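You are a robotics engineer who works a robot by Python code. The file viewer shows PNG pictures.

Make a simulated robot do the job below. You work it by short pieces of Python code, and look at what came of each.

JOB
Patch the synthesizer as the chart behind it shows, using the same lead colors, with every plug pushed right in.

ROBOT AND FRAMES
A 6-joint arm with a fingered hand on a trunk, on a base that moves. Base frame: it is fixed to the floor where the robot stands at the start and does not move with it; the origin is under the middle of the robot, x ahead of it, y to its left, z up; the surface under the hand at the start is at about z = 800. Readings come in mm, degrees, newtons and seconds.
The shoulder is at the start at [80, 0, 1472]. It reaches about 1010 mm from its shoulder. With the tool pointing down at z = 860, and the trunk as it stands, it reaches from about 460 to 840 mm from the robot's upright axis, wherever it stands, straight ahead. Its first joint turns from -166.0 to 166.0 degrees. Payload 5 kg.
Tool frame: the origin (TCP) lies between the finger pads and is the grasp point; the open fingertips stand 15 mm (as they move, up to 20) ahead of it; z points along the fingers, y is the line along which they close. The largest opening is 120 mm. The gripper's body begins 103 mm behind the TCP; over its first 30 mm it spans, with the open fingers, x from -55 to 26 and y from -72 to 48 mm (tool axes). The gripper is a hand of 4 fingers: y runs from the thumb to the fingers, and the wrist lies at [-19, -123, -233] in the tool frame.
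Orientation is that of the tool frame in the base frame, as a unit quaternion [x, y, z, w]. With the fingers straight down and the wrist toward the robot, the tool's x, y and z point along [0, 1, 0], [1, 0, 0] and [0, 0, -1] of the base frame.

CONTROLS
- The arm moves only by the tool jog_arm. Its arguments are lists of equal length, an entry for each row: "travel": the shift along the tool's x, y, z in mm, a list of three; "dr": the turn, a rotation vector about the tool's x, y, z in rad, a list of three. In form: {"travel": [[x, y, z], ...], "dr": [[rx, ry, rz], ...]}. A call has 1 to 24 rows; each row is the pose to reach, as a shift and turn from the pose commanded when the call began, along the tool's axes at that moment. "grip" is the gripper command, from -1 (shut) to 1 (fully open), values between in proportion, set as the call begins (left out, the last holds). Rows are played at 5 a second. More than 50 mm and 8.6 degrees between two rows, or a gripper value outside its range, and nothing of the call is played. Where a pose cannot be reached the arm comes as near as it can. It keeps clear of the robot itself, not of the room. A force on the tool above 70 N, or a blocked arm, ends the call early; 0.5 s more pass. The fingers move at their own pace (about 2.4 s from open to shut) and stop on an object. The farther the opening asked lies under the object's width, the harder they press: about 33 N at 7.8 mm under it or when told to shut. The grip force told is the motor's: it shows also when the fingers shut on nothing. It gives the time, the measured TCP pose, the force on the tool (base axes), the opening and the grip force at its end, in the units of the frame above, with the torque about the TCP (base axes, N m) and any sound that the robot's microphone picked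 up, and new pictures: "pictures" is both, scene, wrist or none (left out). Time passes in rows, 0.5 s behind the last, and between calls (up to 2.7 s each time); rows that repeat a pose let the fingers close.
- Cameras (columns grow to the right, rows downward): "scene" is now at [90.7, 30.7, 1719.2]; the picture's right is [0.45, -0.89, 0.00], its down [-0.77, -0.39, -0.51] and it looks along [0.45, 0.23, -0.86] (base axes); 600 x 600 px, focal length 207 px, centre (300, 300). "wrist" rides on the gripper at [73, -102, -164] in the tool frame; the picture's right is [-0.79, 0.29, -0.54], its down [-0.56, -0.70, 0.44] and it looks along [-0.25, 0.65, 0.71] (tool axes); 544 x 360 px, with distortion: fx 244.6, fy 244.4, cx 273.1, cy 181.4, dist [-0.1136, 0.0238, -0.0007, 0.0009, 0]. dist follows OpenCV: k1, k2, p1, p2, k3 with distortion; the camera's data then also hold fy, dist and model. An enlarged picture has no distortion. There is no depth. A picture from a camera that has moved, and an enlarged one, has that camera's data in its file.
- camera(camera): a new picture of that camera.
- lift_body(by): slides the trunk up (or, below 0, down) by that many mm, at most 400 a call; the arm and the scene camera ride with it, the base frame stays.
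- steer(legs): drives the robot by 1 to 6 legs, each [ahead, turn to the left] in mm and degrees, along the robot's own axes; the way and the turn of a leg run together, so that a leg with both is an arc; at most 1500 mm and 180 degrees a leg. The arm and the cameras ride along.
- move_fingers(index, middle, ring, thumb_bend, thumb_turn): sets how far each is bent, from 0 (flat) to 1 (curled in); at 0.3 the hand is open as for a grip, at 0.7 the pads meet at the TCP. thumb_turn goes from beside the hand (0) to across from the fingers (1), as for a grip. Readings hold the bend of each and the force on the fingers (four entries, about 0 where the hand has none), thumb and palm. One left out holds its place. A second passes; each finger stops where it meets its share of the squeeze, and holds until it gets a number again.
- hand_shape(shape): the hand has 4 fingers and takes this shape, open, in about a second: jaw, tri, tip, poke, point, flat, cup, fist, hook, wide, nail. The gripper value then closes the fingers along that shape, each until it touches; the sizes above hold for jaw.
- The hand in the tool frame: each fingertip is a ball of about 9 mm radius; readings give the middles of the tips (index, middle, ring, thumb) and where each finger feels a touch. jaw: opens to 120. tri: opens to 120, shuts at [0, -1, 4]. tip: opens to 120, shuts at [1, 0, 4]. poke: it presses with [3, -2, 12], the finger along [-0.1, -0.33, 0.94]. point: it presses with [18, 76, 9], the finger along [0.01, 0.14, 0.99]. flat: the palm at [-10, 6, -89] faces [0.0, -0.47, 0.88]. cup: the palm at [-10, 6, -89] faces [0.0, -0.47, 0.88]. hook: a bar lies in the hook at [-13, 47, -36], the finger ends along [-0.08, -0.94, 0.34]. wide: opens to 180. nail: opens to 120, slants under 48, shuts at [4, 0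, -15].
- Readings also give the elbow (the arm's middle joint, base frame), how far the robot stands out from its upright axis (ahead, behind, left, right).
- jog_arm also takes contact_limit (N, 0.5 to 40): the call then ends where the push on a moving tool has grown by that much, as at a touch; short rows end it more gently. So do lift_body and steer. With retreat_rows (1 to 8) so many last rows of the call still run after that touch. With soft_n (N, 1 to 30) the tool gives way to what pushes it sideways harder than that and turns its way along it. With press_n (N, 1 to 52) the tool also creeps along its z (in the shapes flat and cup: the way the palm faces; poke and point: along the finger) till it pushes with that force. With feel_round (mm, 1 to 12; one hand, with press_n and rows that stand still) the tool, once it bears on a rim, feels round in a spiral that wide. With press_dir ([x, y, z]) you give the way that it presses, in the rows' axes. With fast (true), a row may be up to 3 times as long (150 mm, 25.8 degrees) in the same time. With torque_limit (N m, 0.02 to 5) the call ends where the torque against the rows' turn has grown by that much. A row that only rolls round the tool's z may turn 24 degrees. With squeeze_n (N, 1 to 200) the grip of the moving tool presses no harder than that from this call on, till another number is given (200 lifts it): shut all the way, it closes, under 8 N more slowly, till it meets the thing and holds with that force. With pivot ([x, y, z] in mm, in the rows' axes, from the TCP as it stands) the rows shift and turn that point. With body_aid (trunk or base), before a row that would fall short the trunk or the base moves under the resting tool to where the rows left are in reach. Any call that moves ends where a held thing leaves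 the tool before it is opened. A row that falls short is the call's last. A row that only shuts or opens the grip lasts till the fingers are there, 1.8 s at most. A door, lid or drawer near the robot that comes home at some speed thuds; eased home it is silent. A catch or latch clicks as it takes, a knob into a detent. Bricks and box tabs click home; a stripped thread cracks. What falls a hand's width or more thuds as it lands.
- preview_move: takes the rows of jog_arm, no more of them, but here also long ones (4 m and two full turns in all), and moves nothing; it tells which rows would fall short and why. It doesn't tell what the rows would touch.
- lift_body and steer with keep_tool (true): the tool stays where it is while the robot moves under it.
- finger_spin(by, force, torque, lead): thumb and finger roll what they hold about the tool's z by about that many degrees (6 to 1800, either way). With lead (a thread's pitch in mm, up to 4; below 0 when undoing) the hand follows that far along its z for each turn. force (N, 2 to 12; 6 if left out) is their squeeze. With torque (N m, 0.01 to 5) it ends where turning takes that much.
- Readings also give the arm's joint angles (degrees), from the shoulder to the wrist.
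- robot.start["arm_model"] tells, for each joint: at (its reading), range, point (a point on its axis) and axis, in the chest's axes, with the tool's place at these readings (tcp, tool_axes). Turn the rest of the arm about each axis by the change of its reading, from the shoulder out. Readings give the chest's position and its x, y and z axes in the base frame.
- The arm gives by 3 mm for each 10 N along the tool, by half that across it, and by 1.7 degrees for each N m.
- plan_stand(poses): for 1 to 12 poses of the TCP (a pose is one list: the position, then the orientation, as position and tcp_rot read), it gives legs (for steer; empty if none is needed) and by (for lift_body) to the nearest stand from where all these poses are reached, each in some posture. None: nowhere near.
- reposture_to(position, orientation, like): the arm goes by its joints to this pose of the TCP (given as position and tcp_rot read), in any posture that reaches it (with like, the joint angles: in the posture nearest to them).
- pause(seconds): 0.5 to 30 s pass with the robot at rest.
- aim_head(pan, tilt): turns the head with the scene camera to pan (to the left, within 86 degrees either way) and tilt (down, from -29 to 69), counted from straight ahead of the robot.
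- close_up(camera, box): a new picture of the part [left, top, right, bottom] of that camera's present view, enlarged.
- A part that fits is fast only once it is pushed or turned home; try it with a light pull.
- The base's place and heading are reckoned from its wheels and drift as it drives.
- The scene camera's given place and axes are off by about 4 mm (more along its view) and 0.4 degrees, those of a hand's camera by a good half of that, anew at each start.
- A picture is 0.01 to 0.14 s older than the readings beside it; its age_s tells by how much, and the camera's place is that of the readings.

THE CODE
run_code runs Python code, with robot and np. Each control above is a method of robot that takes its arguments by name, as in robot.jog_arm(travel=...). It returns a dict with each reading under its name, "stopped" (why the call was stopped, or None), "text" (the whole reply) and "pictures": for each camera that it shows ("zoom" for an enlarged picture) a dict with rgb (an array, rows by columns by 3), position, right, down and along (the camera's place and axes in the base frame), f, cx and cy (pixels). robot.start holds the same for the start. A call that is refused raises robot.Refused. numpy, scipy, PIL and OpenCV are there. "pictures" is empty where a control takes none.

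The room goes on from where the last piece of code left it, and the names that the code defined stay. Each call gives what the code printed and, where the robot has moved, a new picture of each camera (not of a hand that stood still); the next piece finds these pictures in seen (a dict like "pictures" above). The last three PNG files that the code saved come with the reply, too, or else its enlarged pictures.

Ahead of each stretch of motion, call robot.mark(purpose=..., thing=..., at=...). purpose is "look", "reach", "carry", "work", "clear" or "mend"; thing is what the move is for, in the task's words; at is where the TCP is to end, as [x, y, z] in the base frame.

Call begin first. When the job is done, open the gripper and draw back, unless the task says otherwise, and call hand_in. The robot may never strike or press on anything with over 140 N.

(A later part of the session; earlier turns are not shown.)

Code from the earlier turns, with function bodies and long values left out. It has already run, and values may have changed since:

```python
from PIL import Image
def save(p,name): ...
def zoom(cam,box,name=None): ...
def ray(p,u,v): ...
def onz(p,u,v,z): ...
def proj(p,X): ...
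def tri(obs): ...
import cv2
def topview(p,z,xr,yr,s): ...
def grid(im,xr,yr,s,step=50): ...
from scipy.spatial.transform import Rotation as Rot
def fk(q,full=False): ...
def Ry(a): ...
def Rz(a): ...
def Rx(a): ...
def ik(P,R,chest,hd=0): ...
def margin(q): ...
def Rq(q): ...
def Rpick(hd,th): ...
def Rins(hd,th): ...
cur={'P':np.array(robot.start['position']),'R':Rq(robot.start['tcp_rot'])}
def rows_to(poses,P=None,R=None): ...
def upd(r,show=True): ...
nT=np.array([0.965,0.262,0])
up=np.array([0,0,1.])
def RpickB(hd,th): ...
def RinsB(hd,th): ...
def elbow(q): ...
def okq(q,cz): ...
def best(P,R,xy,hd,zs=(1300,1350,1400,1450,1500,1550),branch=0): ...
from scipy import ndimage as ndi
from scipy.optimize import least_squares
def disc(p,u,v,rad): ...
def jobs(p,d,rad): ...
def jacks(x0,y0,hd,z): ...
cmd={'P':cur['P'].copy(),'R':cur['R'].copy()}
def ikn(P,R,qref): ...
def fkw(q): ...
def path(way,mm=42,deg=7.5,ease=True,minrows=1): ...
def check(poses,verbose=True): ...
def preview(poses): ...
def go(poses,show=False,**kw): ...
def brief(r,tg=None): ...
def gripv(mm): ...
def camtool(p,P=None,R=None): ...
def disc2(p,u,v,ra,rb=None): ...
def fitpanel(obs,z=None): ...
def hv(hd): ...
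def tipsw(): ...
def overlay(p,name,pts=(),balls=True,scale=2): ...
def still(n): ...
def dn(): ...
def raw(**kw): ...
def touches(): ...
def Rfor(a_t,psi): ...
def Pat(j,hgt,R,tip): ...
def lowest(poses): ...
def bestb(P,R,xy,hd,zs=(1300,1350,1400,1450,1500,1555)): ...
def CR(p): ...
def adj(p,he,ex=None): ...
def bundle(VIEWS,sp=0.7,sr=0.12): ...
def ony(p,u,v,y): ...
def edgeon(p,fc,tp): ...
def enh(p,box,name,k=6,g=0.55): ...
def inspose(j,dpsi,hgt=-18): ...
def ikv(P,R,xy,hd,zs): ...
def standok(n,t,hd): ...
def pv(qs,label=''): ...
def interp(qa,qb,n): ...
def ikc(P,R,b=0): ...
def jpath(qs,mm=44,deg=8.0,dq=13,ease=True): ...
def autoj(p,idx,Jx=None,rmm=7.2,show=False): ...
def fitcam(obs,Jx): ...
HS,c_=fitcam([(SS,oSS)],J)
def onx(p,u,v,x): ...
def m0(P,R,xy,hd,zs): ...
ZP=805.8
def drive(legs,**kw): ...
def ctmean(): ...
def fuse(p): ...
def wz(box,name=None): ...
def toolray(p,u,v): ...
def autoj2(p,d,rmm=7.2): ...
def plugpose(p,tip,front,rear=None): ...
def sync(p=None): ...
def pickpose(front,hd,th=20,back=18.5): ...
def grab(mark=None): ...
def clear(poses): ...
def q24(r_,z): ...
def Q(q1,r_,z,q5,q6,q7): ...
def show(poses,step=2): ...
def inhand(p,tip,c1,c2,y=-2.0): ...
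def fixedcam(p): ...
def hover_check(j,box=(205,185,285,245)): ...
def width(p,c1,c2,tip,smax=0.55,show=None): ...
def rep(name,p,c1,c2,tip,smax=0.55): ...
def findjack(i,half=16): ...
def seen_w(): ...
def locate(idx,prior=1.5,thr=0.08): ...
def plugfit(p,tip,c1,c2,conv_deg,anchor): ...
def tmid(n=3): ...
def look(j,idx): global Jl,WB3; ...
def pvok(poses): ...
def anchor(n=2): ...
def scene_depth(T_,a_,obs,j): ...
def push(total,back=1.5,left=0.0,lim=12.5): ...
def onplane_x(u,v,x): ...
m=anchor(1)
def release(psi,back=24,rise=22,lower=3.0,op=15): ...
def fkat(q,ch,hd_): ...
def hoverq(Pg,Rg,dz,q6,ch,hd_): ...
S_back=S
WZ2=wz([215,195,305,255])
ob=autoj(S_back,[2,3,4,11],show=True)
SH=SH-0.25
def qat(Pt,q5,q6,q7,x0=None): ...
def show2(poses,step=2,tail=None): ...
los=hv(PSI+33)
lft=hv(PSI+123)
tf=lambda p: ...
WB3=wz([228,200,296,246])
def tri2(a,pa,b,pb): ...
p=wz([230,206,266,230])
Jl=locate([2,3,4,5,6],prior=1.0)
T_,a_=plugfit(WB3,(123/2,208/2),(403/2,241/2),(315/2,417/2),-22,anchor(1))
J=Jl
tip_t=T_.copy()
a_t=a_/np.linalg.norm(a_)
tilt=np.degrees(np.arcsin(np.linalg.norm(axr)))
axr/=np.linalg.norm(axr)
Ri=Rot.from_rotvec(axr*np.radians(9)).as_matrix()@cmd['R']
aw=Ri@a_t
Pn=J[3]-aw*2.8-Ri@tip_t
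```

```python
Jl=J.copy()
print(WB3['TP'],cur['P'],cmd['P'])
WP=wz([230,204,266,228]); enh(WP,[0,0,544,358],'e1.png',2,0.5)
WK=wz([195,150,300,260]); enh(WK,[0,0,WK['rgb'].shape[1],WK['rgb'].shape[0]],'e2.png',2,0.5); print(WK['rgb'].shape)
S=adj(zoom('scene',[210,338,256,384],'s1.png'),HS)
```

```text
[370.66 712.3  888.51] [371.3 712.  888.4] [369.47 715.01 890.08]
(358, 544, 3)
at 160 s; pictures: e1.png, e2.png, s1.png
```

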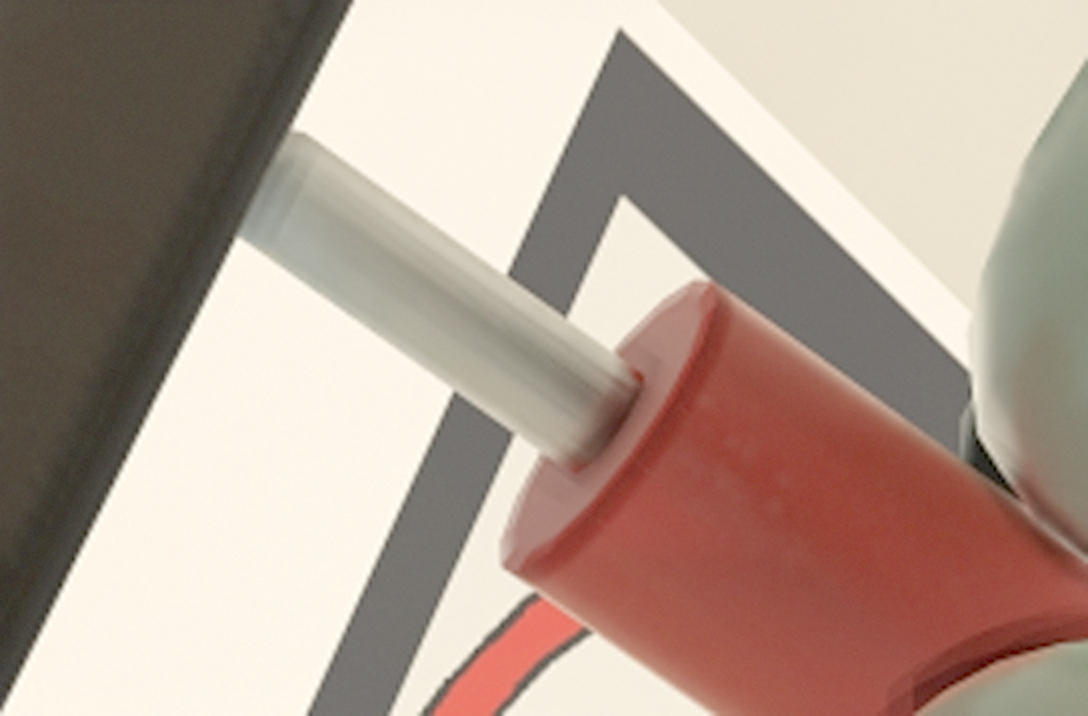

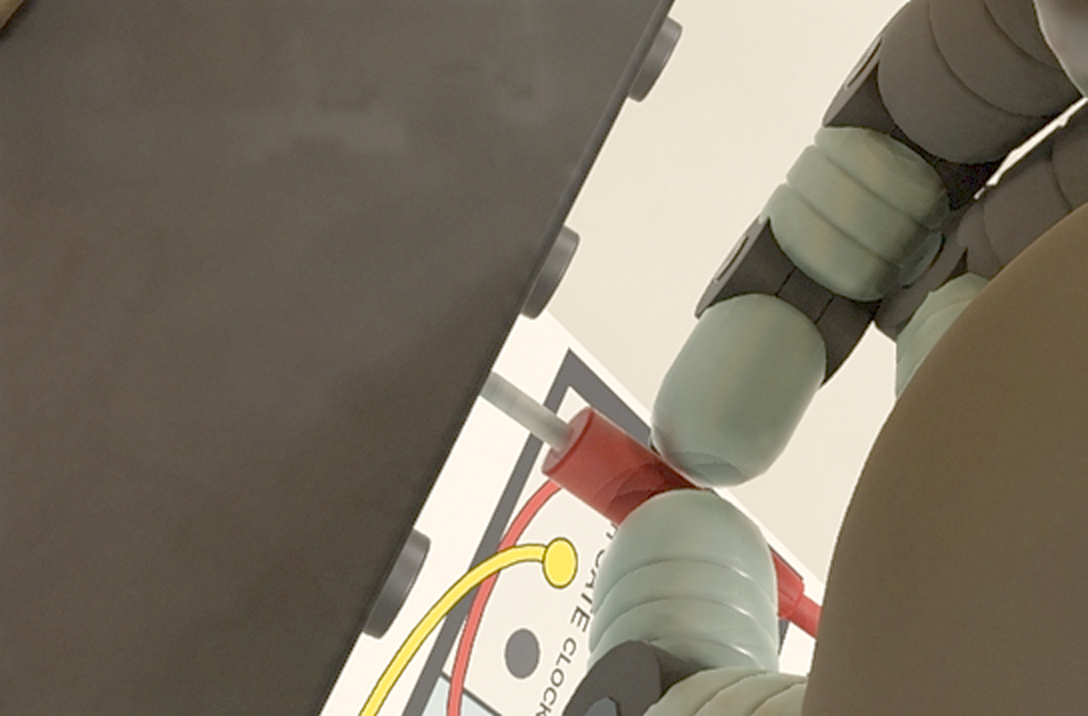

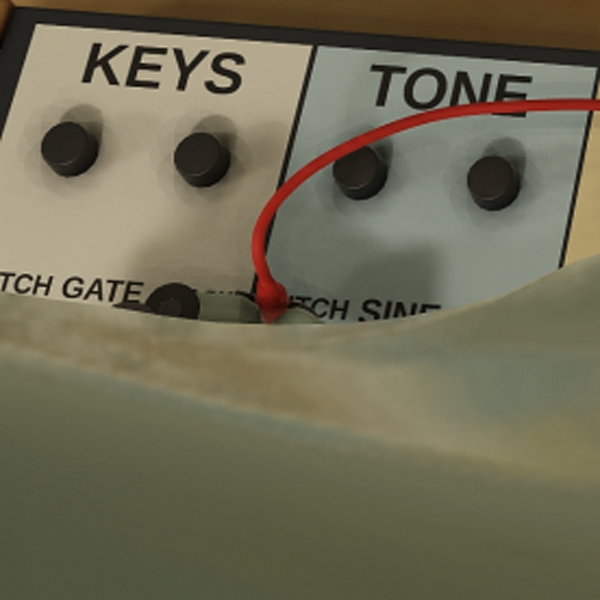

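```python
rw=hv(SH-90); fw=hv(SH)
for hk in (866,868):
    Kc=np.array([onz(S,*p,hk) for p in ((67,146),(201,157),(359,170),(493,181))]); dv_=np.array([onz(S,*p,854.1) for p in ((316,45),(272,215),(598,68),(561,265))])
    print(hk,'now row',(Kc-J[0])@rw,'back',(Kc-J[0])@fw,'div',(dv_-J[0])@rw)
    Jb=np.array([onz(S_back,*ob[i],854.1) for i in (2,3,4)]); rb=(onz(S_back,*ob[11],854.1)-Jb[0]); rb/=np.linalg.norm(rb); fb=np.cross(up,rb)
    Kb=np.array([onz(S_back,*p,hk) for p in ((37,143),(110,164),(173,183))]); o_=Jb.mean(0)
    print('   back stand row',(Kb-o_)@rb+(64+105+137)/3,'back',(Kb-o_)@fb)
for p in ((661,62),(558,276),(406,588)):
    o,d=ray(WK,p[0]/2,p[1]/2); s=(50-(o-J[0])@fw)/(d@fw); X=o+d*s; print((X-J[0])@rw,X[2])
```

```text
866 now row [ 10.73  59.   115.67 163.52] back [63.26 63.23 63.18 63.15] div [ 85.3   84.89 189.64 190.19]
   back stand row [ 57.26 113.17 160.94] back [61.28 61.92 61.75]
868 now row [ 11.61  59.78 116.32 164.07] back [62.71 62.68 62.63 62.6 ] div [ 85.3   84.89 189.64 190.19]
   back stand row [ 57.81 113.6  161.27] back [60.07 60.7  60.54]
18.96674540640291 862.3957053621536
64.02998646748655 862.6655301302443
117.51793521108833 862.7554463284612
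at 160 s; pictures: none, as the robot has not moved
```

```python
KOFF=np.array([8,56,113,161,218,266,323,371.]); 
def knobs(Jx): 
    r_=(Jx[11]-Jx[0]); r_/=np.linalg.norm(r_); return Jx[0]+KOFF[:,None]*r_+np.cross(up,r_)*63
def findknob(i,h=7.0,half=13):
    K=knobs(J)[i]+[0,0,h]; p0=fuse(seen_w()); c=proj(p0,K)
    if not(half*1.5<c[0]<544-half*1.5 and half<c[1]<360-half): return None
    p=wz([int(c[0]-half*1.5),int(c[1]-half),int(c[0]+half*1.5),int(c[1]+half)]); im=np.asarray(p['rgb']).astype('float32').mean(2)
    v=K-p['position']; f_=np.array([v[0],v[1],0]); f_/=np.linalg.norm(f_); s_=np.cross(up,f_)
    ts=np.arange(-14,14,0.05); out=[]
    for dz in (-0.7,0,0.7):
        U=np.array([proj(p,K+s_*t+[0,0,dz]) for t in ts]); g=ndi.map_coordinates(im,[U[:,1]-.5,U[:,0]-.5],order=1,mode='nearest')
        dk=g<(np.percentile(g,20)+np.percentile(g,90))/2; lab,n=ndi.label(dk); k=lab[len(ts)//2]
        if k==0: continue
        w=ts[lab==k]; out.append(((w[0]+w[-1])/2,w[-1]-w[0]))
    if not out: return None
    o=np.median(out,0); return p,proj(p,K+s_*o[0]),o,s_
KO={}
for i in range(5):
    o=findknob(i,7.5)
    if o: print(i,o[2]); KO[i]=o
```

```text
0 [-4.02 19.8 ]
1 [-2.17 16.55]
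2 [-1.8 16.5]
3 [-1.7  16.55]
at 160 s; pictures: 491_zoom.png, 493_zoom.png, 495_zoom.png
```

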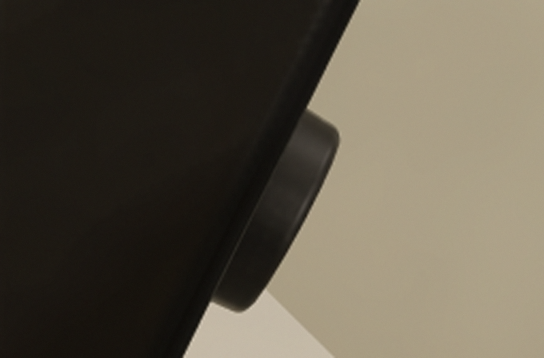

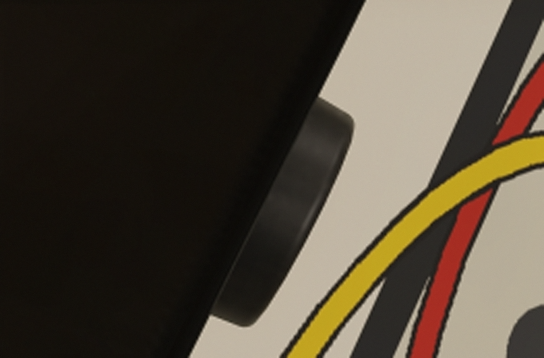

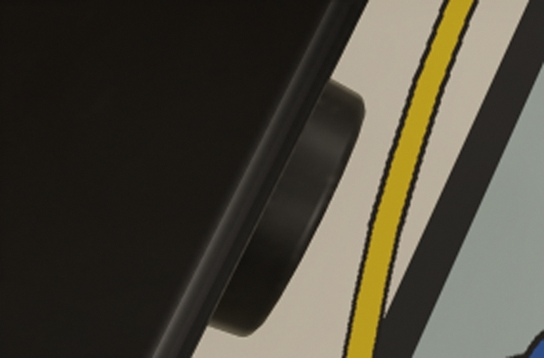

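```python
T2,a2=plugfit(WP,(202/2,137/2),(708/2,281/2),(504/2,568/2),-18.3,anchor(1))
q_=fixedcam(WP); o,d1=toolray(q_,708/2,281/2); _,d2=toolray(q_,504/2,568/2); ang=np.arccos(d1@d2); print('dist by width',9.5/ang,'dist by anchor',np.linalg.norm(T2-a2*13.8-o), 'earlier dist',np.linalg.norm(np.array([21.4,-4.59,-8.1])-o))
def knobfit(KO,idx,prior=1.2):
    c=KO[idx[0]][0]['position']; K=knobs(J)+[0,0,7.5]
    def tr(X,x): return (X-c)@Rz(x[2]).T+c+[x[0],x[1],0]
    def f_(x):
        e=[x[0]/prior,x[1]/prior,x[2]/0.12,x[3]/0.8]
        for i in idx:
            p,u,o_,s_=KO[i]; e.append(((tr(K[i]+fw*x[3],x)-K[i])@s_-o_[0])/0.12)
        return np.array(e)
    s=least_squares(f_,np.zeros(4)); print('knobfit',s.x,s.fun[4:]*0.12); return tr(J,s.x)
Jk=knobfit(KO,[1,2,3]); print(Jk[3]-J[3])
d=WP['TP']+WP['TR']@T2-Jk[3]; print('tip-J',d,'depth',d@los,'left',d@lft,'dir',WP['TR']@a2)
Xr=WP['TP']+WP['TR']@(T2-a2*50.3); print('relief end px in scene',proj(S,Xr+(J[3]-Jk[3])+rw*1.2),'body rear',proj(S,WP['TP']+WP['TR']@(T2-a2*39.3)+(J[3]-Jk[3])+rw*1.2))
```

```text
touch mid [-1.25 -3.15 -6.15] spacing 10.5 out 0.0
a [ 1.    0.01 -0.07] theta -4.1 tip [36.32 -2.26 -9.27] front [22.1  -2.37 -8.24] tip len 14.3 pinch behind front 23.4 miss 0.7
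dist by width 185.58301733416408 dist by anchor 188.95787078142368 earlier dist 188.27546847747072
knobfit [ 1.26 -0.89 -0.09  0.41] [ 0.07 -0.1   0.04]
[ 1.44 -1.11  0.  ]
tip-J [-0.73  2.67 -0.02] depth 1.1846936692755874 left 2.5010129890036152 dir [-0.23 -0.01 -0.97]
relief end px in scene [266.16 286.98] body rear [271.68 302.33]
at 160 s; pictures: none, as the robot has not moved
```

```python
tip_t=T2.copy(); a_t=a2/np.linalg.norm(a2); aw=cmd['R']@a_t
dv=-aw*2.0-d; print(dv)
P1,R1=cmd['P'].copy(),cmd['R'].copy()
r=go([(P1+[0,0,2.0]+dv*[.3,.3,0],R1),(P1+dv,R1),(P1+dv,R1)])
def look2(j,kidx,h=7.5):
    global WP,Jk,KO
    KO={}
    for i in kidx:
        o=findknob(i,h)
        if o: print(i,o[2]); KO[i]=o
    Jk=knobfit(KO,[i for i in KO if abs(KO[i][2][1]-16.5)<0.6])
    WP=wz([230,204,266,228]); enh(WP,[0,0,544,358],'e1.png',2,0.5)
    d=WP['TP']+WP['TR']@tip_t-Jk[j]; print('tip-J',d,'depth %.1f left %.1f'%(d@los,d@lft),'tip px',proj(fixedcam(WP),tip_t)*2)
look2(3,[0,1,2,3])
S=adj(zoom('scene',[222,350,242,370],'s1.png'),HS)
```

```text
[ 1.19 -2.66  1.97]
clock: 161.1; position: [370.9, 711.1, 890.5]; force: [0.0, 0.6, 0.0]; wrist_torque: [0.04, -0.01, -0.03]; opening: 1.2; gripper_force: 8.6; finger forces: [7.3, 0.0, 0.0, 0.0, 7.4, 0.0]; fingertips: [[4.6, 8.0, -13.4], [-11.2, -2.6, -69.3], [-33.4, -5.5, -77.8], [3.2, -15.4, -16.7]]; touch: [[-0.6, 2.1, -6.9], -, -, [-1.9, -7.8, -5.5]]; joint angles: [-115.9, -8.3, 0.0, 69.4, -95.7, -66.1, 34.7]; joints allow a turn about the tool's z of: [40.0, -140.0]
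  err [ 0.25 -1.25 -1.55] [-0.24  0.    0.16] chest z 1551.0
0 [-1.17 16.45]
1 [-0.87 16.6 ]
2 [-0.47 16.55]
3 [-0.42 16.65]
knobfit [ 0.83  0.31 -0.08  0.39] [ 0.08 -0.02 -0.13  0.08]
tip-J [0.02 0.1  2.87] depth 0.1 left 0.1 tip px [202. 137.]
at 161 s; pictures: scene, wrist, e1.png, s1.png
```

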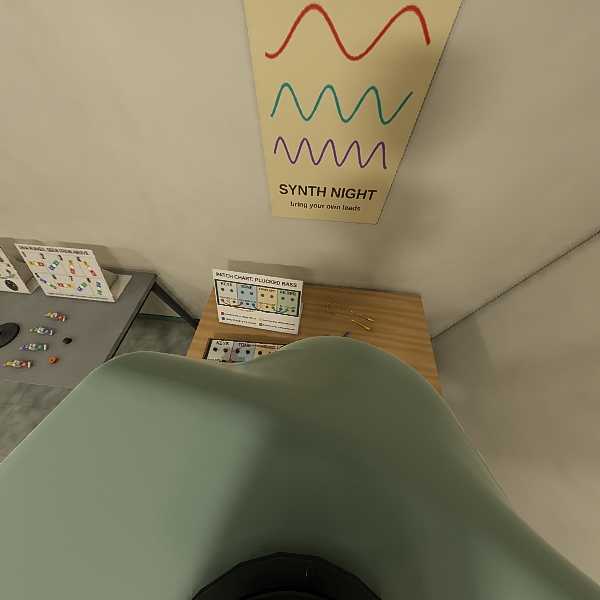

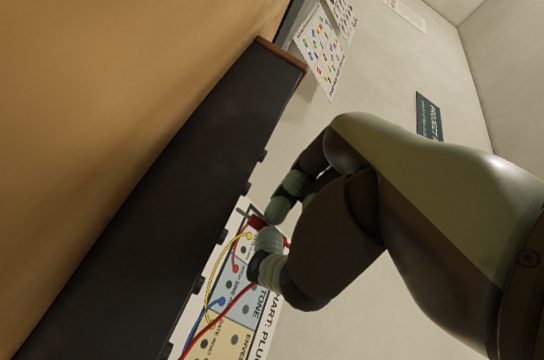

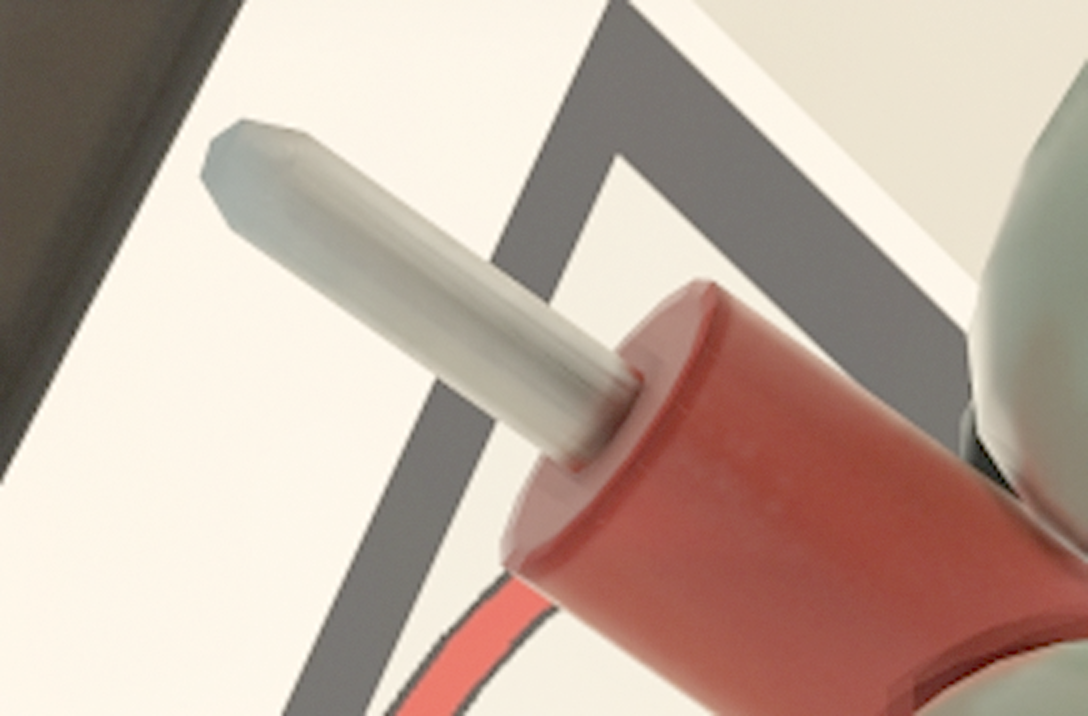

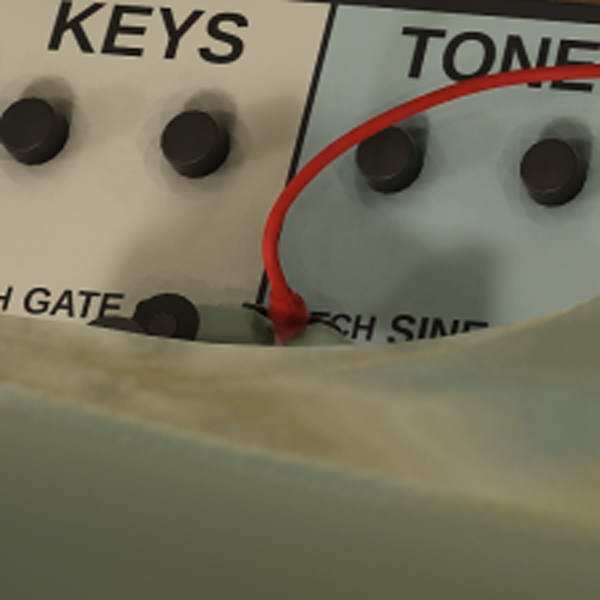

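```python
o,d1=ray(WZ2,463/2,276/2); _,d2=ray(WZ2,405/2,410/2); Fz=onz(WZ2,434/2,343/2,ZP); print('dia on table',np.arccos(d1@d2)*np.linalg.norm(Fz-o))
T2,a2=plugfit(WP,(222/2,150/2),(708/2,281/2),(504/2,568/2),-18.3,anchor(2))
tip_t=T2.copy(); a_t=a2/np.linalg.norm(a2)
d=WP['TP']+WP['TR']@tip_t-Jk[3]; print('tip-J',d,'depth %.1f left %.1f'%(d@los,d@lft))
Kk=knobs(Jk)+[0,0,9.7]
im=np.asarray(S['rgb']).astype('uint8').copy(); pts=[Kk[0],Kk[1],Kk[2],Kk[3]]+[WP['TP']+WP['TR']@(tip_t-a_t*s) for s in (39,50)]
for X in pts:
    u=proj(S,X); print(u); cv2.circle(im,(int(round(u[0]*16-8)),int(round(u[1]*16-8))),16,(0,255,255),-1,shift=4)
Image.fromarray((im[100:400,150:450]/255.)**0.6*255 if False else ((im[100:400,150:450]/255.)**0.6*255).astype('uint8')).resize((1050,1050),Image.BICUBIC).save('s1.png')
```

```text
dia on table 9.71369801484278
touch mid [-1.25 -3.   -6.18] spacing 10.3 out 0.0
a [ 1.    0.01 -0.07] theta -4.2 tip [35.64 -2.22 -9.2 ] front [22.09 -2.34 -8.2 ] tip len 13.6 pinch behind front 23.4 miss 0.5
tip-J [0.2  0.15 3.53] depth 0.2 left -0.0
[ 23.6  125.92]
[186.82 138.06]
[381.44 152.53]
[546.   164.77]
[284.88 312.46]
[278.23 293.46]
at 161 s; pictures: s1.png
```

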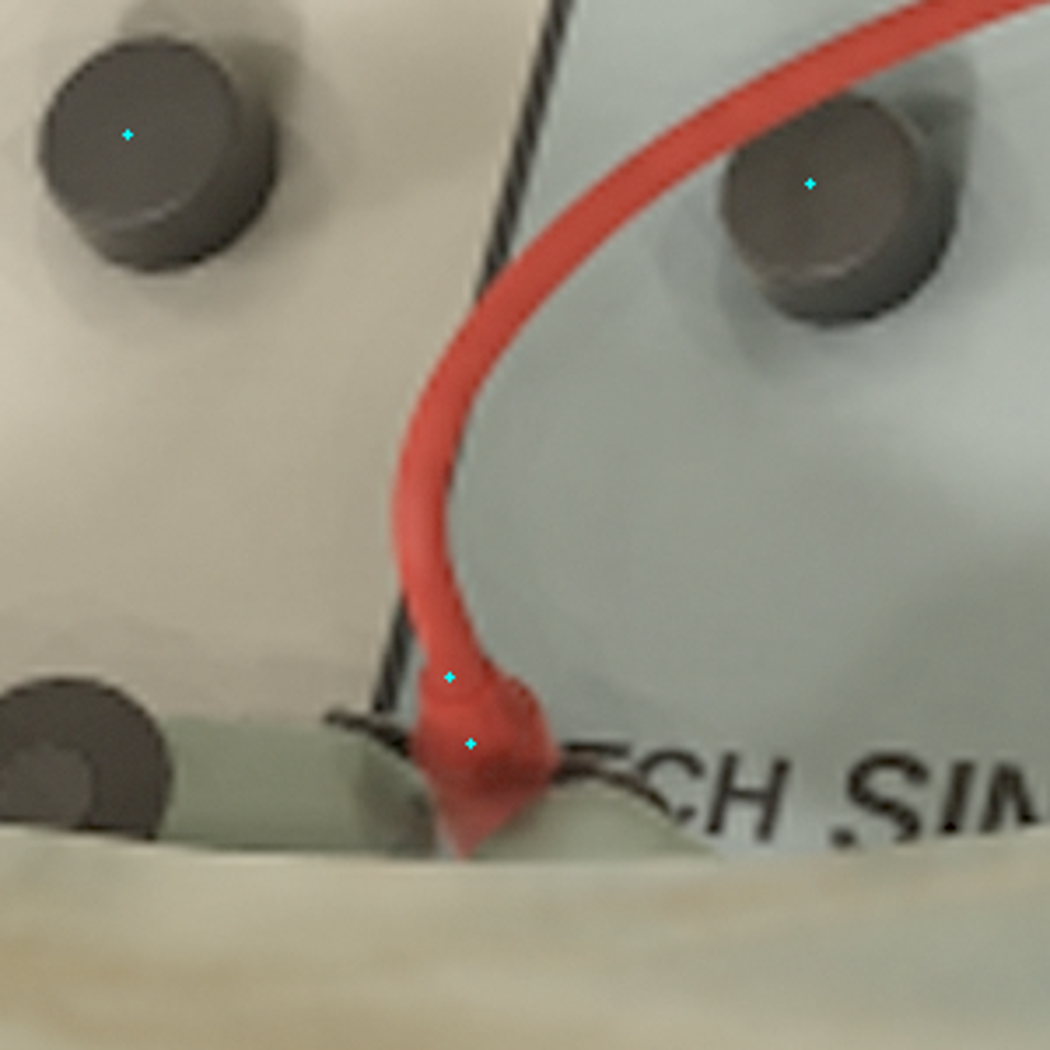

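```python
J=Jk.copy()
P1,R1=cmd['P'].copy(),cmd['R'].copy(); pin_t=np.array([-1.2,-3,-6.2]); pin0=P1+R1@pin_t
def pinpose(dv,al,R1=R1,pin0=pin0):
    Rk=Rot.from_rotvec(-axr*np.radians(al)).as_matrix()@R1; return pin0+np.array(dv)-Rk@pin_t,Rk
ps=[pinpose((-0.1,-0.1,-1.8),0),pinpose((-0.2,-0.15,-3.5),0),pinpose((-0.6,-0.15,-5.2),0),pinpose((-1.1,-0.2,-6.9),0.4),pinpose((-1.7,-0.2,-8.5),0.9)]
robot.mark(purpose='carry',thing='red plug into TONE PITCH',at=ps[-1][0].tolist())
r=go(ps,contact_limit=3)
WP=wz([230,204,266,228]); enh(WP,[0,0,544,358],'e1.png',2,0.5)
d=WP['TP']+WP['TR']@tip_t-J[3]; print(d,WP['position'])
S=adj(zoom('scene',[222,350,242,370],'s1.png'),HS)
```

```text
clock: 162.4; position: [371.9, 711.3, 887.1]; force: [-0.2, -0.4, -0.5]; wrist_torque: [-0.03, -0.03, 0.0]; opening: 1.2; gripper_force: 11.8; finger forces: [10.3, 0.0, 0.0, 0.0, 10.2, 0.0]; fingertips: [[6.5, 8.6, -13.0], [-11.2, -2.6, -69.3], [-33.4, -5.5, -77.8], [3.3, -13.5, -17.0]]; touch: [[0.6, 3.5, -6.6], -, -, [-1.4, -5.4, -7.3]]; joint angles: [-115.9, -8.0, 0.0, 68.3, -96.1, -66.1, 35.4]; joints allow a turn about the tool's z of: [40.0, -140.0]; stopped in row 4: the force on the tool changed by as much as was asked; the commanded pose now lies on the row's line, as far along as the tool got
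  err [ 2.97 -0.83  3.66] [ 0.14 -0.73  0.18] chest z 1550.9
[ 1.66  0.26 -0.69] [214.57 590.92 841.25]
at 162 s; pictures: scene, wrist, e1.png, s1.png
```

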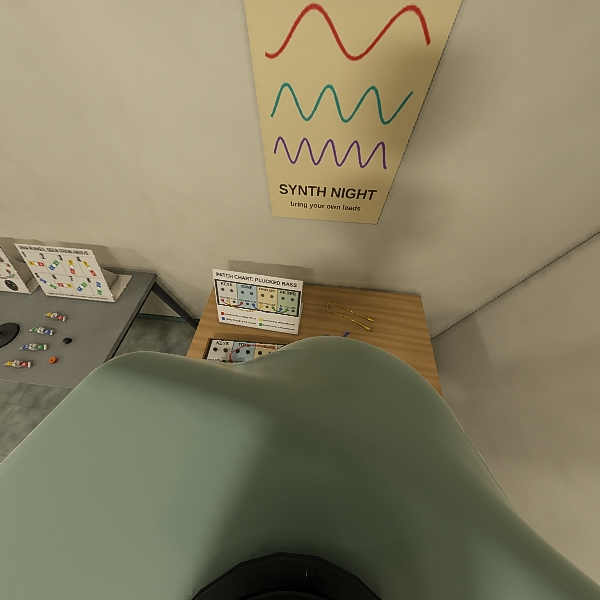

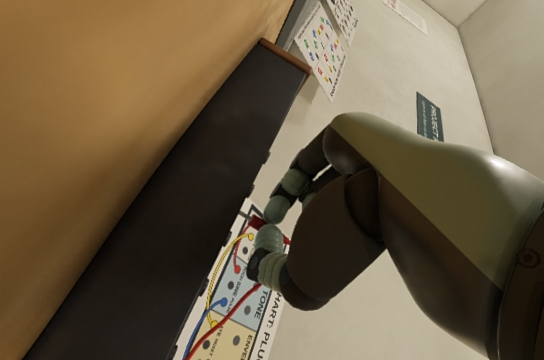

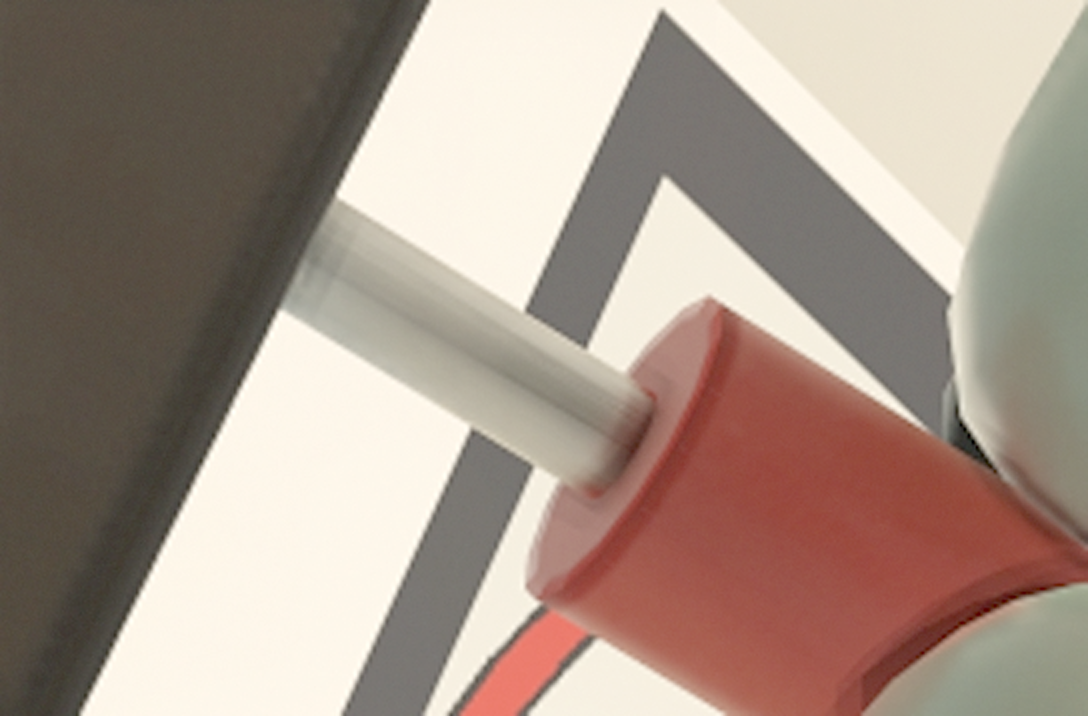

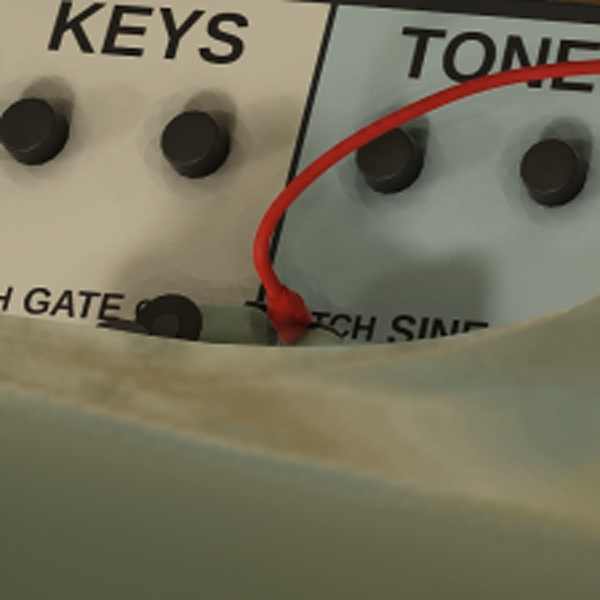

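```python
T2,a2=plugfit(WP,(220/2,200/2),(711/2,297/2),(530/2,594/2),-18.4,anchor(1))
tip_t=T2.copy(); a_t=a2/np.linalg.norm(a2); aw=WP['TR']@a_t; print(aw)
KO={}
for i in range(4):
    o=findknob(i,7.5)
    if o: KO[i]=o; print(i,o[2])
Jk=knobfit(KO,[i for i in KO if abs(KO[i][2][1]-16.5)<0.6])
d=WP['TP']+WP['TR']@tip_t-Jk[3]; print('tip-J',d); m=anchor(1); print('pinch-J',WP['TP']+WP['TR']@m-Jk[3])
Image.fromarray(np.zeros((8,8,3),'uint8')).save('x.png')
```

```text
touch mid [-0.4  -0.95 -6.95] spacing 8.9 out 1.6
a [ 1.   -0.05 -0.04] theta -2.1 tip [34.57 -2.27 -7.07] front [20.93 -1.64 -6.57] tip len 13.7 pinch behind front 21.7 miss 0.3
[-0.19 -0.06 -0.98]
0 [-2.9 22.2]
1 [-3.4  19.25]
2 [-5.07 17.85]
3 [ 1.24 19.38]
Traceback (most recent call last):
  File "code161", line 7, in <module>
    Jk=knobfit(KO,[i for i in KO if abs(KO[i][2][1]-16.5)<0.6])
  File "code157", line 4, in knobfit
    c=KO[idx[0]][0]['position']; K=knobs(J)+[0,0,7.5]
         ~~~^^^
IndexError: list index out of range
at 162 s; pictures: 516_zoom.png, 518_zoom.png, 520_zoom.png
```

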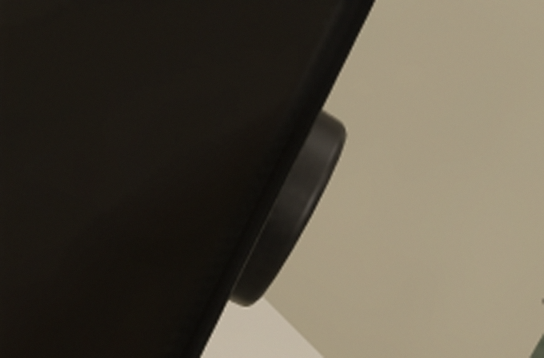

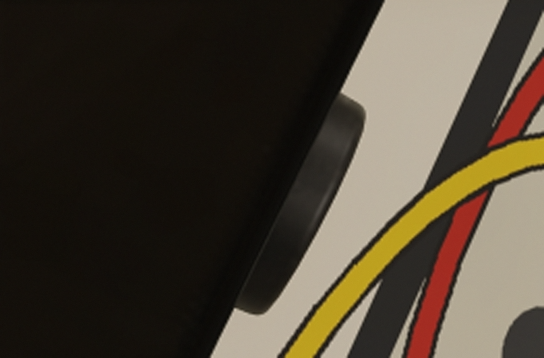

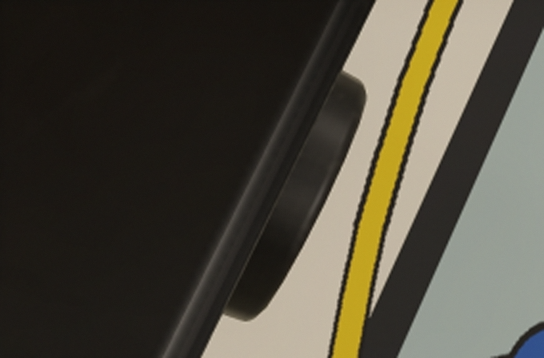

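```python
def findknob(i,h=7.5,half=13):
    K=knobs(J)[i]+[0,0,h]; p0=fuse(seen_w()); c=proj(p0,K)
    if not(half*1.5<c[0]<544-half*1.5 and half<c[1]<360-half): return None
    p=wz([int(c[0]-half*1.5),int(c[1]-half),int(c[0]+half*1.5),int(c[1]+half)]); im=np.asarray(p['rgb']).astype('float32').mean(2)
    v=K-p['position']; f_=np.array([v[0],v[1],0]); f_/=np.linalg.norm(f_); s_=np.cross(up,f_)
    def prof(pts):
        U=np.array([proj(p,X) for X in pts]); return ndi.map_coordinates(im,[U[:,1]-.5,U[:,0]-.5],order=1,mode='nearest')
    zs=np.arange(-3,7,0.05); g=prof([K+[0,0,z] for z in zs]); thr=(g.min()+np.percentile(g,90))/2; top=zs[np.argmax(g>thr)]
    ts=np.arange(-14,14,0.05); out=[]
    for dz in (-2.1,-1.7,-1.3):
        g=prof([K+s_*t+[0,0,top+dz] for t in ts]); lab,n=ndi.label(g<thr); k=lab[len(ts)//2]
        if k==0: continue
        w=ts[lab==k]; out.append(((w[0]+w[-1])/2,w[-1]-w[0],top+h))
    if not out: return None
    o=np.median(out,0); return p,proj(p,K+s_*o[0]),o,s_
KO={}
for i in range(4):
    o=findknob(i,7.5)
    if o: KO[i]=o; print(i,o[2])
Jk=knobfit(KO,[i for i in KO if abs(KO[i][2][1]-16.4)<0.7])
d=WP['TP']+WP['TR']@tip_t-Jk[3]; print('tip-J',d); m=anchor(1); print('pinch-J',WP['TP']+WP['TR']@m-Jk[3])
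Image.fromarray(np.zeros((8,8,3),'uint8')).save('x.png')
```

```text
0 [-1.2 16.1 11. ]
1 [-0.95 16.1  11.1 ]
2 [-0.57 16.15 11.25]
3 [-0.42 16.25 11.35]
knobfit [ 0.92  0.23 -0.06  0.42] [ 0.05 -0.   -0.08  0.04]
tip-J [2.86 0.42 0.04]
touch mid [-0.4  -0.95 -6.95] spacing 8.9 out 1.6
pinch-J [ 9.61  2.28 34.7 ]
at 162 s; pictures: x.png
```

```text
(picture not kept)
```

```python
P1,R1=cmd['P'].copy(),cmd['R'].copy(); dv=np.array([-2.4,-0.3,0.6])
r=go([(P1+dv*[0.5,0.5,1],R1),(P1+dv,R1),(P1+dv,R1)])
look2(3,[0,1,2,3])
S=adj(zoom('scene',[222,350,242,370],'s1.png'),HS)
```

```text
clock: 163.1; position: [369.6, 710.1, 888.9]; force: [0.3, 0.6, -0.2]; wrist_torque: [0.0, -0.02, -0.01]; opening: 1.2; gripper_force: 8.9; finger forces: [8.3, 0.1, 0.1, 0.1, 8.3, 0.1]; fingertips: [[6.5, 8.6, -13.0], [-11.2, -2.6, -69.3], [-33.4, -5.5, -77.8], [2.5, -13.2, -16.8]]; touch: [[0.8, 2.4, -6.0], -, -, [-1.8, -6.6, -7.0]]; joint angles: [-116.5, -8.1, 0.0, 68.5, -95.7, -66.7, 35.2]; joints allow a turn about the tool's z of: [40.0, -140.0]
  err [ 0.1 -0.9  1.2] [ 0.18 -0.15  0.15] chest z 1551.0
0 [-0.77 16.1  11.55]
1 [-0.57 16.1  11.6 ]
2 [-0.27 16.15 11.6 ]
3 [-0.22 16.3  11.65]
knobfit [ 0.6   0.28 -0.05  0.29] [ 0.05 -0.   -0.09  0.05]
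tip-J [ 0.41 -0.8   1.44] depth -0.2 left -0.9 tip px [220. 200.]
at 163 s; pictures: scene, wrist, e1.png, s1.png
```

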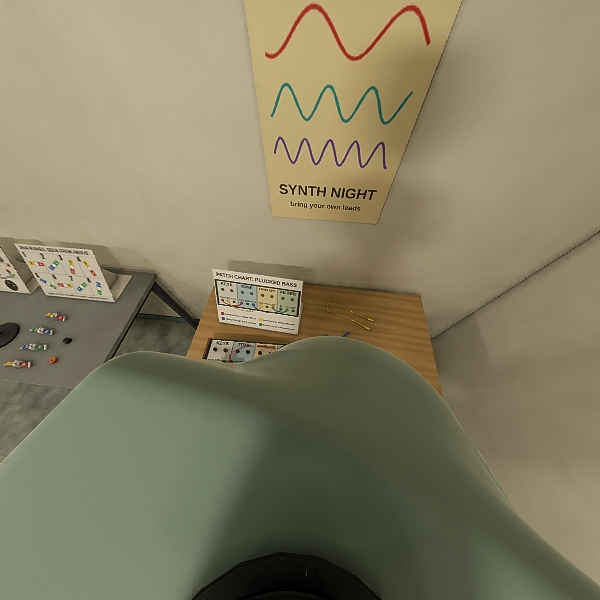

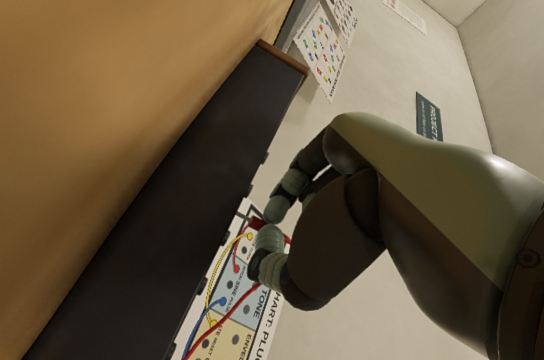

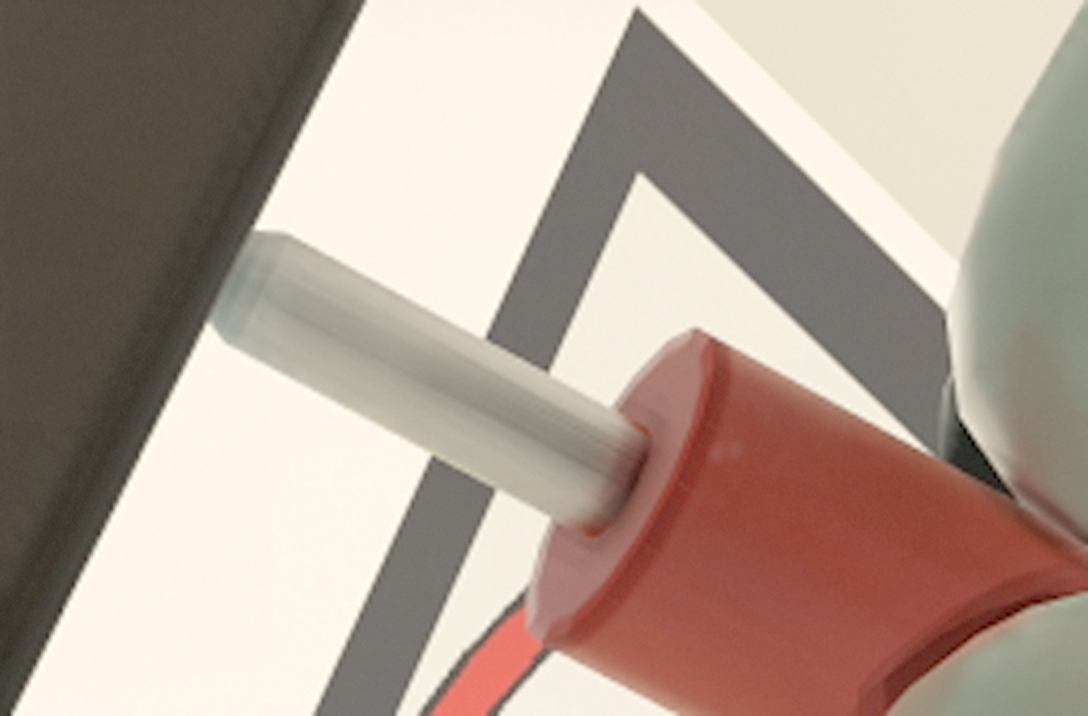

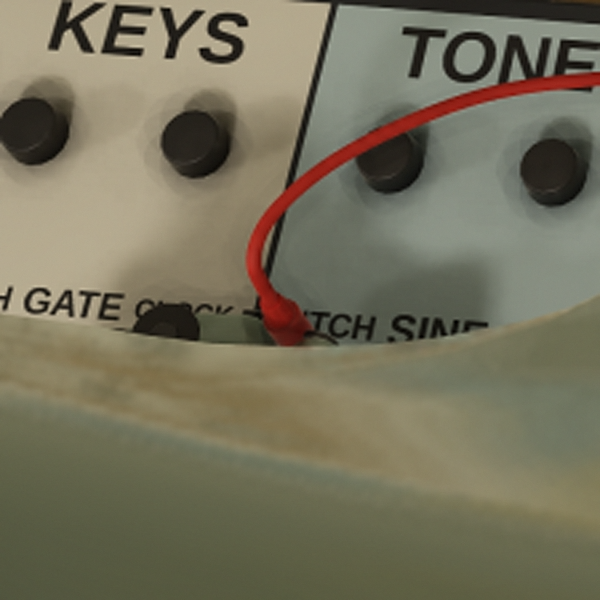

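```python
T2,a2=plugfit(WP,(201/2,261/2),(697/2,328/2),(536/2,642/2),-20.0,anchor(1))
T3,a3=plugfit(WP,(201/2,261/2),(697/2,328/2),(536/2,642/2),-20.0,np.array([-0.5,-2.1,-6.5]))
q_=fixedcam(WP); o,d1=toolray(q_,697/2,328/2); _,d2=toolray(q_,536/2,642/2); print('dist by width',9.7/np.arccos(d1@d2),'by anchor',np.linalg.norm(T2-a2*13.6-o),np.linalg.norm(T3-a3*13.6-o))
for T_,a_ in ((T2,a2),(T3,a3)):
    d=WP['TP']+WP['TR']@T_-Jk[3]; print('tip-J',d,'depth %.1f left %.1f'%(d@los,d@lft),WP['TR']@a_)
def sceneplug(S,Jx,P_,R_,T_,a_,dz=0,box=(150,100,450,400),name='s1.png'):
    Kk=knobs(Jx)+[0,0,10]; im=((np.asarray(S['rgb'])/255.)**0.6*255).astype('uint8').copy()
    im=cv2.resize(im[box[1]:box[3],box[0]:box[2]],None,fx=3.5,fy=3.5,interpolation=cv2.INTER_CUBIC)
    for X in list(Kk[:5])+[P_+R_@(T_-a_*s)+[0,0,dz] for s in (39,50)]:
        u=(proj(S,X)-box[:2])*3.5; cv2.circle(im,(int(u[0]),int(u[1])),3,(0,255,255),-1); print(np.round(u),end=' ')
    Image.fromarray(im).save(name)
sceneplug(S,Jk,WP['TP'],WP['TR'],T3,a3)
```

```text
touch mid [-0.5 -2.1 -6.5] spacing 9.1 out 1.4
a [ 0.99 -0.1  -0.03] theta -1.9 tip [34.33 -4.35 -7.27] front [20.65 -2.95 -6.82] tip len 13.8 pinch behind front 21.5 miss 1.5
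a [ 0.99 -0.1  -0.03] theta -1.9 tip [34.53 -4.87 -8.13] front [20.93 -3.48 -7.68] tip len 13.7 pinch behind front 21.5 miss 0.9
dist by width 189.55830771537302 by anchor 190.29758382855061 189.27349093627018
tip-J [ 0.52 -2.89  1.68] depth -1.5 left -2.5 [-0.17 -0.11 -0.98]
tip-J [-0.28 -3.52  1.6 ] depth -2.5 left -2.5 [-0.17 -0.11 -0.98]
[-438.   80.] [133. 123.] [814. 174.] [1390.  217.] [2077.  269.] [461. 770.] [420. 705.]
at 163 s; pictures: s1.png
```

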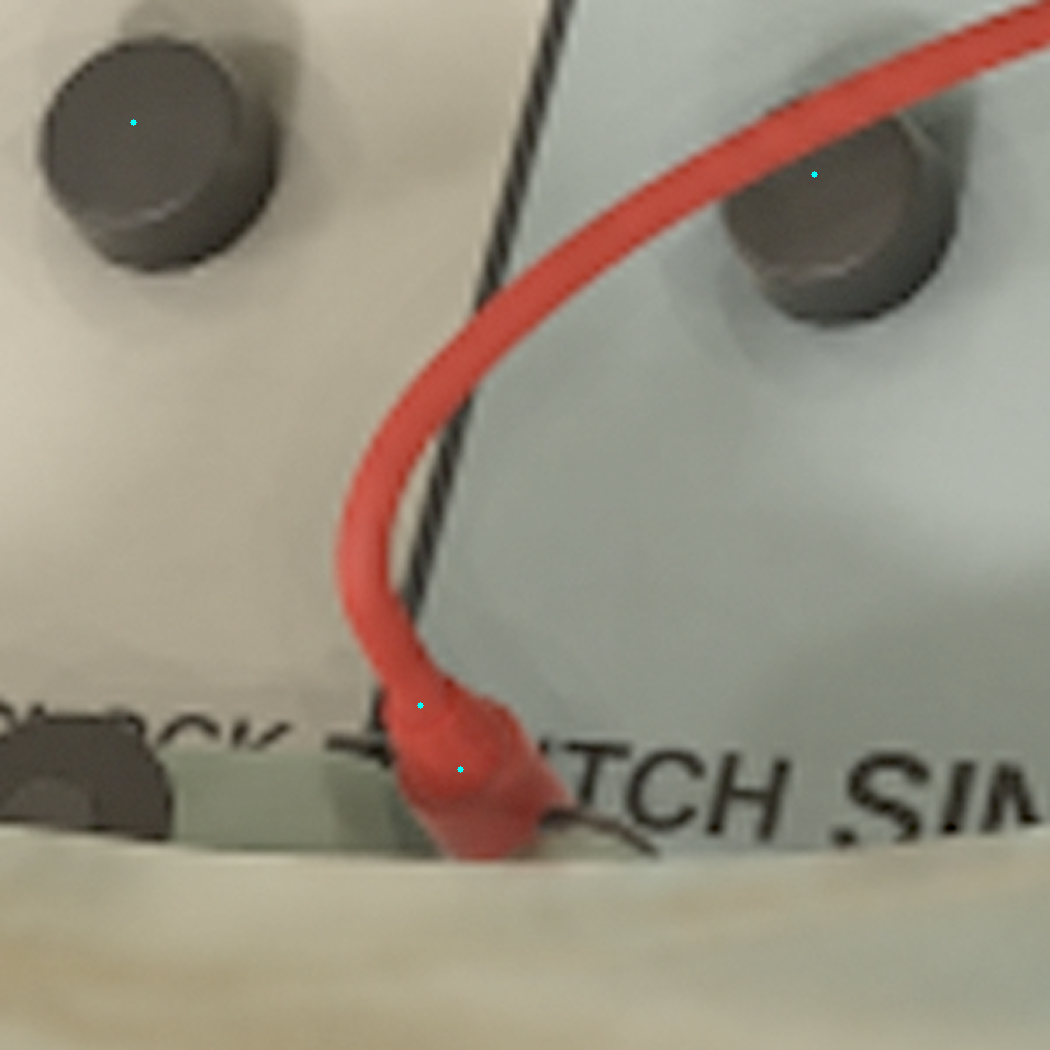

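```python
tip_t=T2+0.3*(T2-T3); a_t=a2/np.linalg.norm(a2)
P1,R1=cmd['P'].copy(),cmd['R'].copy(); dv=lft*2.6+los*1.3
r=go([(P1+dv*0.6,R1),(P1+dv,R1),(P1+dv,R1)])
look2(3,[0,1,2,3])
S=adj(zoom('scene',[222,350,242,370]),HS); sceneplug(S,Jk,WP['TP'],WP['TR'],tip_t,a_t)
```

```text
clock: 163.9; position: [367.5, 713.3, 888.0]; force: [-0.2, 0.1, -0.7]; wrist_torque: [-0.01, -0.01, 0.01]; opening: 1.2; gripper_force: 9.0; finger forces: [8.4, 0.0, 0.1, 0.1, 8.3, 0.0]; fingertips: [[6.5, 8.6, -13.0], [-11.2, -2.6, -69.3], [-33.4, -5.5, -77.8], [2.5, -13.2, -16.8]]; touch: [[1.5, 3.1, -5.4], -, -, [-2.4, -6.2, -6.7]]; joint angles: [-116.5, -7.5, 0.0, 68.0, -95.7, -66.6, 35.2]; joints allow a turn about the tool's z of: [40.0, -140.0]
  err [-1.29 -0.52  0.3 ] [0.09 0.01 0.07] chest z 1551.0
0 [-0.22 16.15 11.9 ]
1 [-0.1 16.1 12. ]
2 [ 0.1  16.2  12.05]
3 [ 0.03 16.35 12.1 ]
knobfit [ 0.17  0.31 -0.03  0.12] [ 0.04 -0.   -0.1   0.06]
tip-J [-0.85  0.9   2.12] depth -0.1 left 1.2 tip px [201. 261.]
[-442.   85.] [129. 128.] [811. 179.] [1387.  222.] [2074.  274.] [403. 758.] [361. 693.]
at 164 s; pictures: scene, wrist, e1.png, s1.png
```

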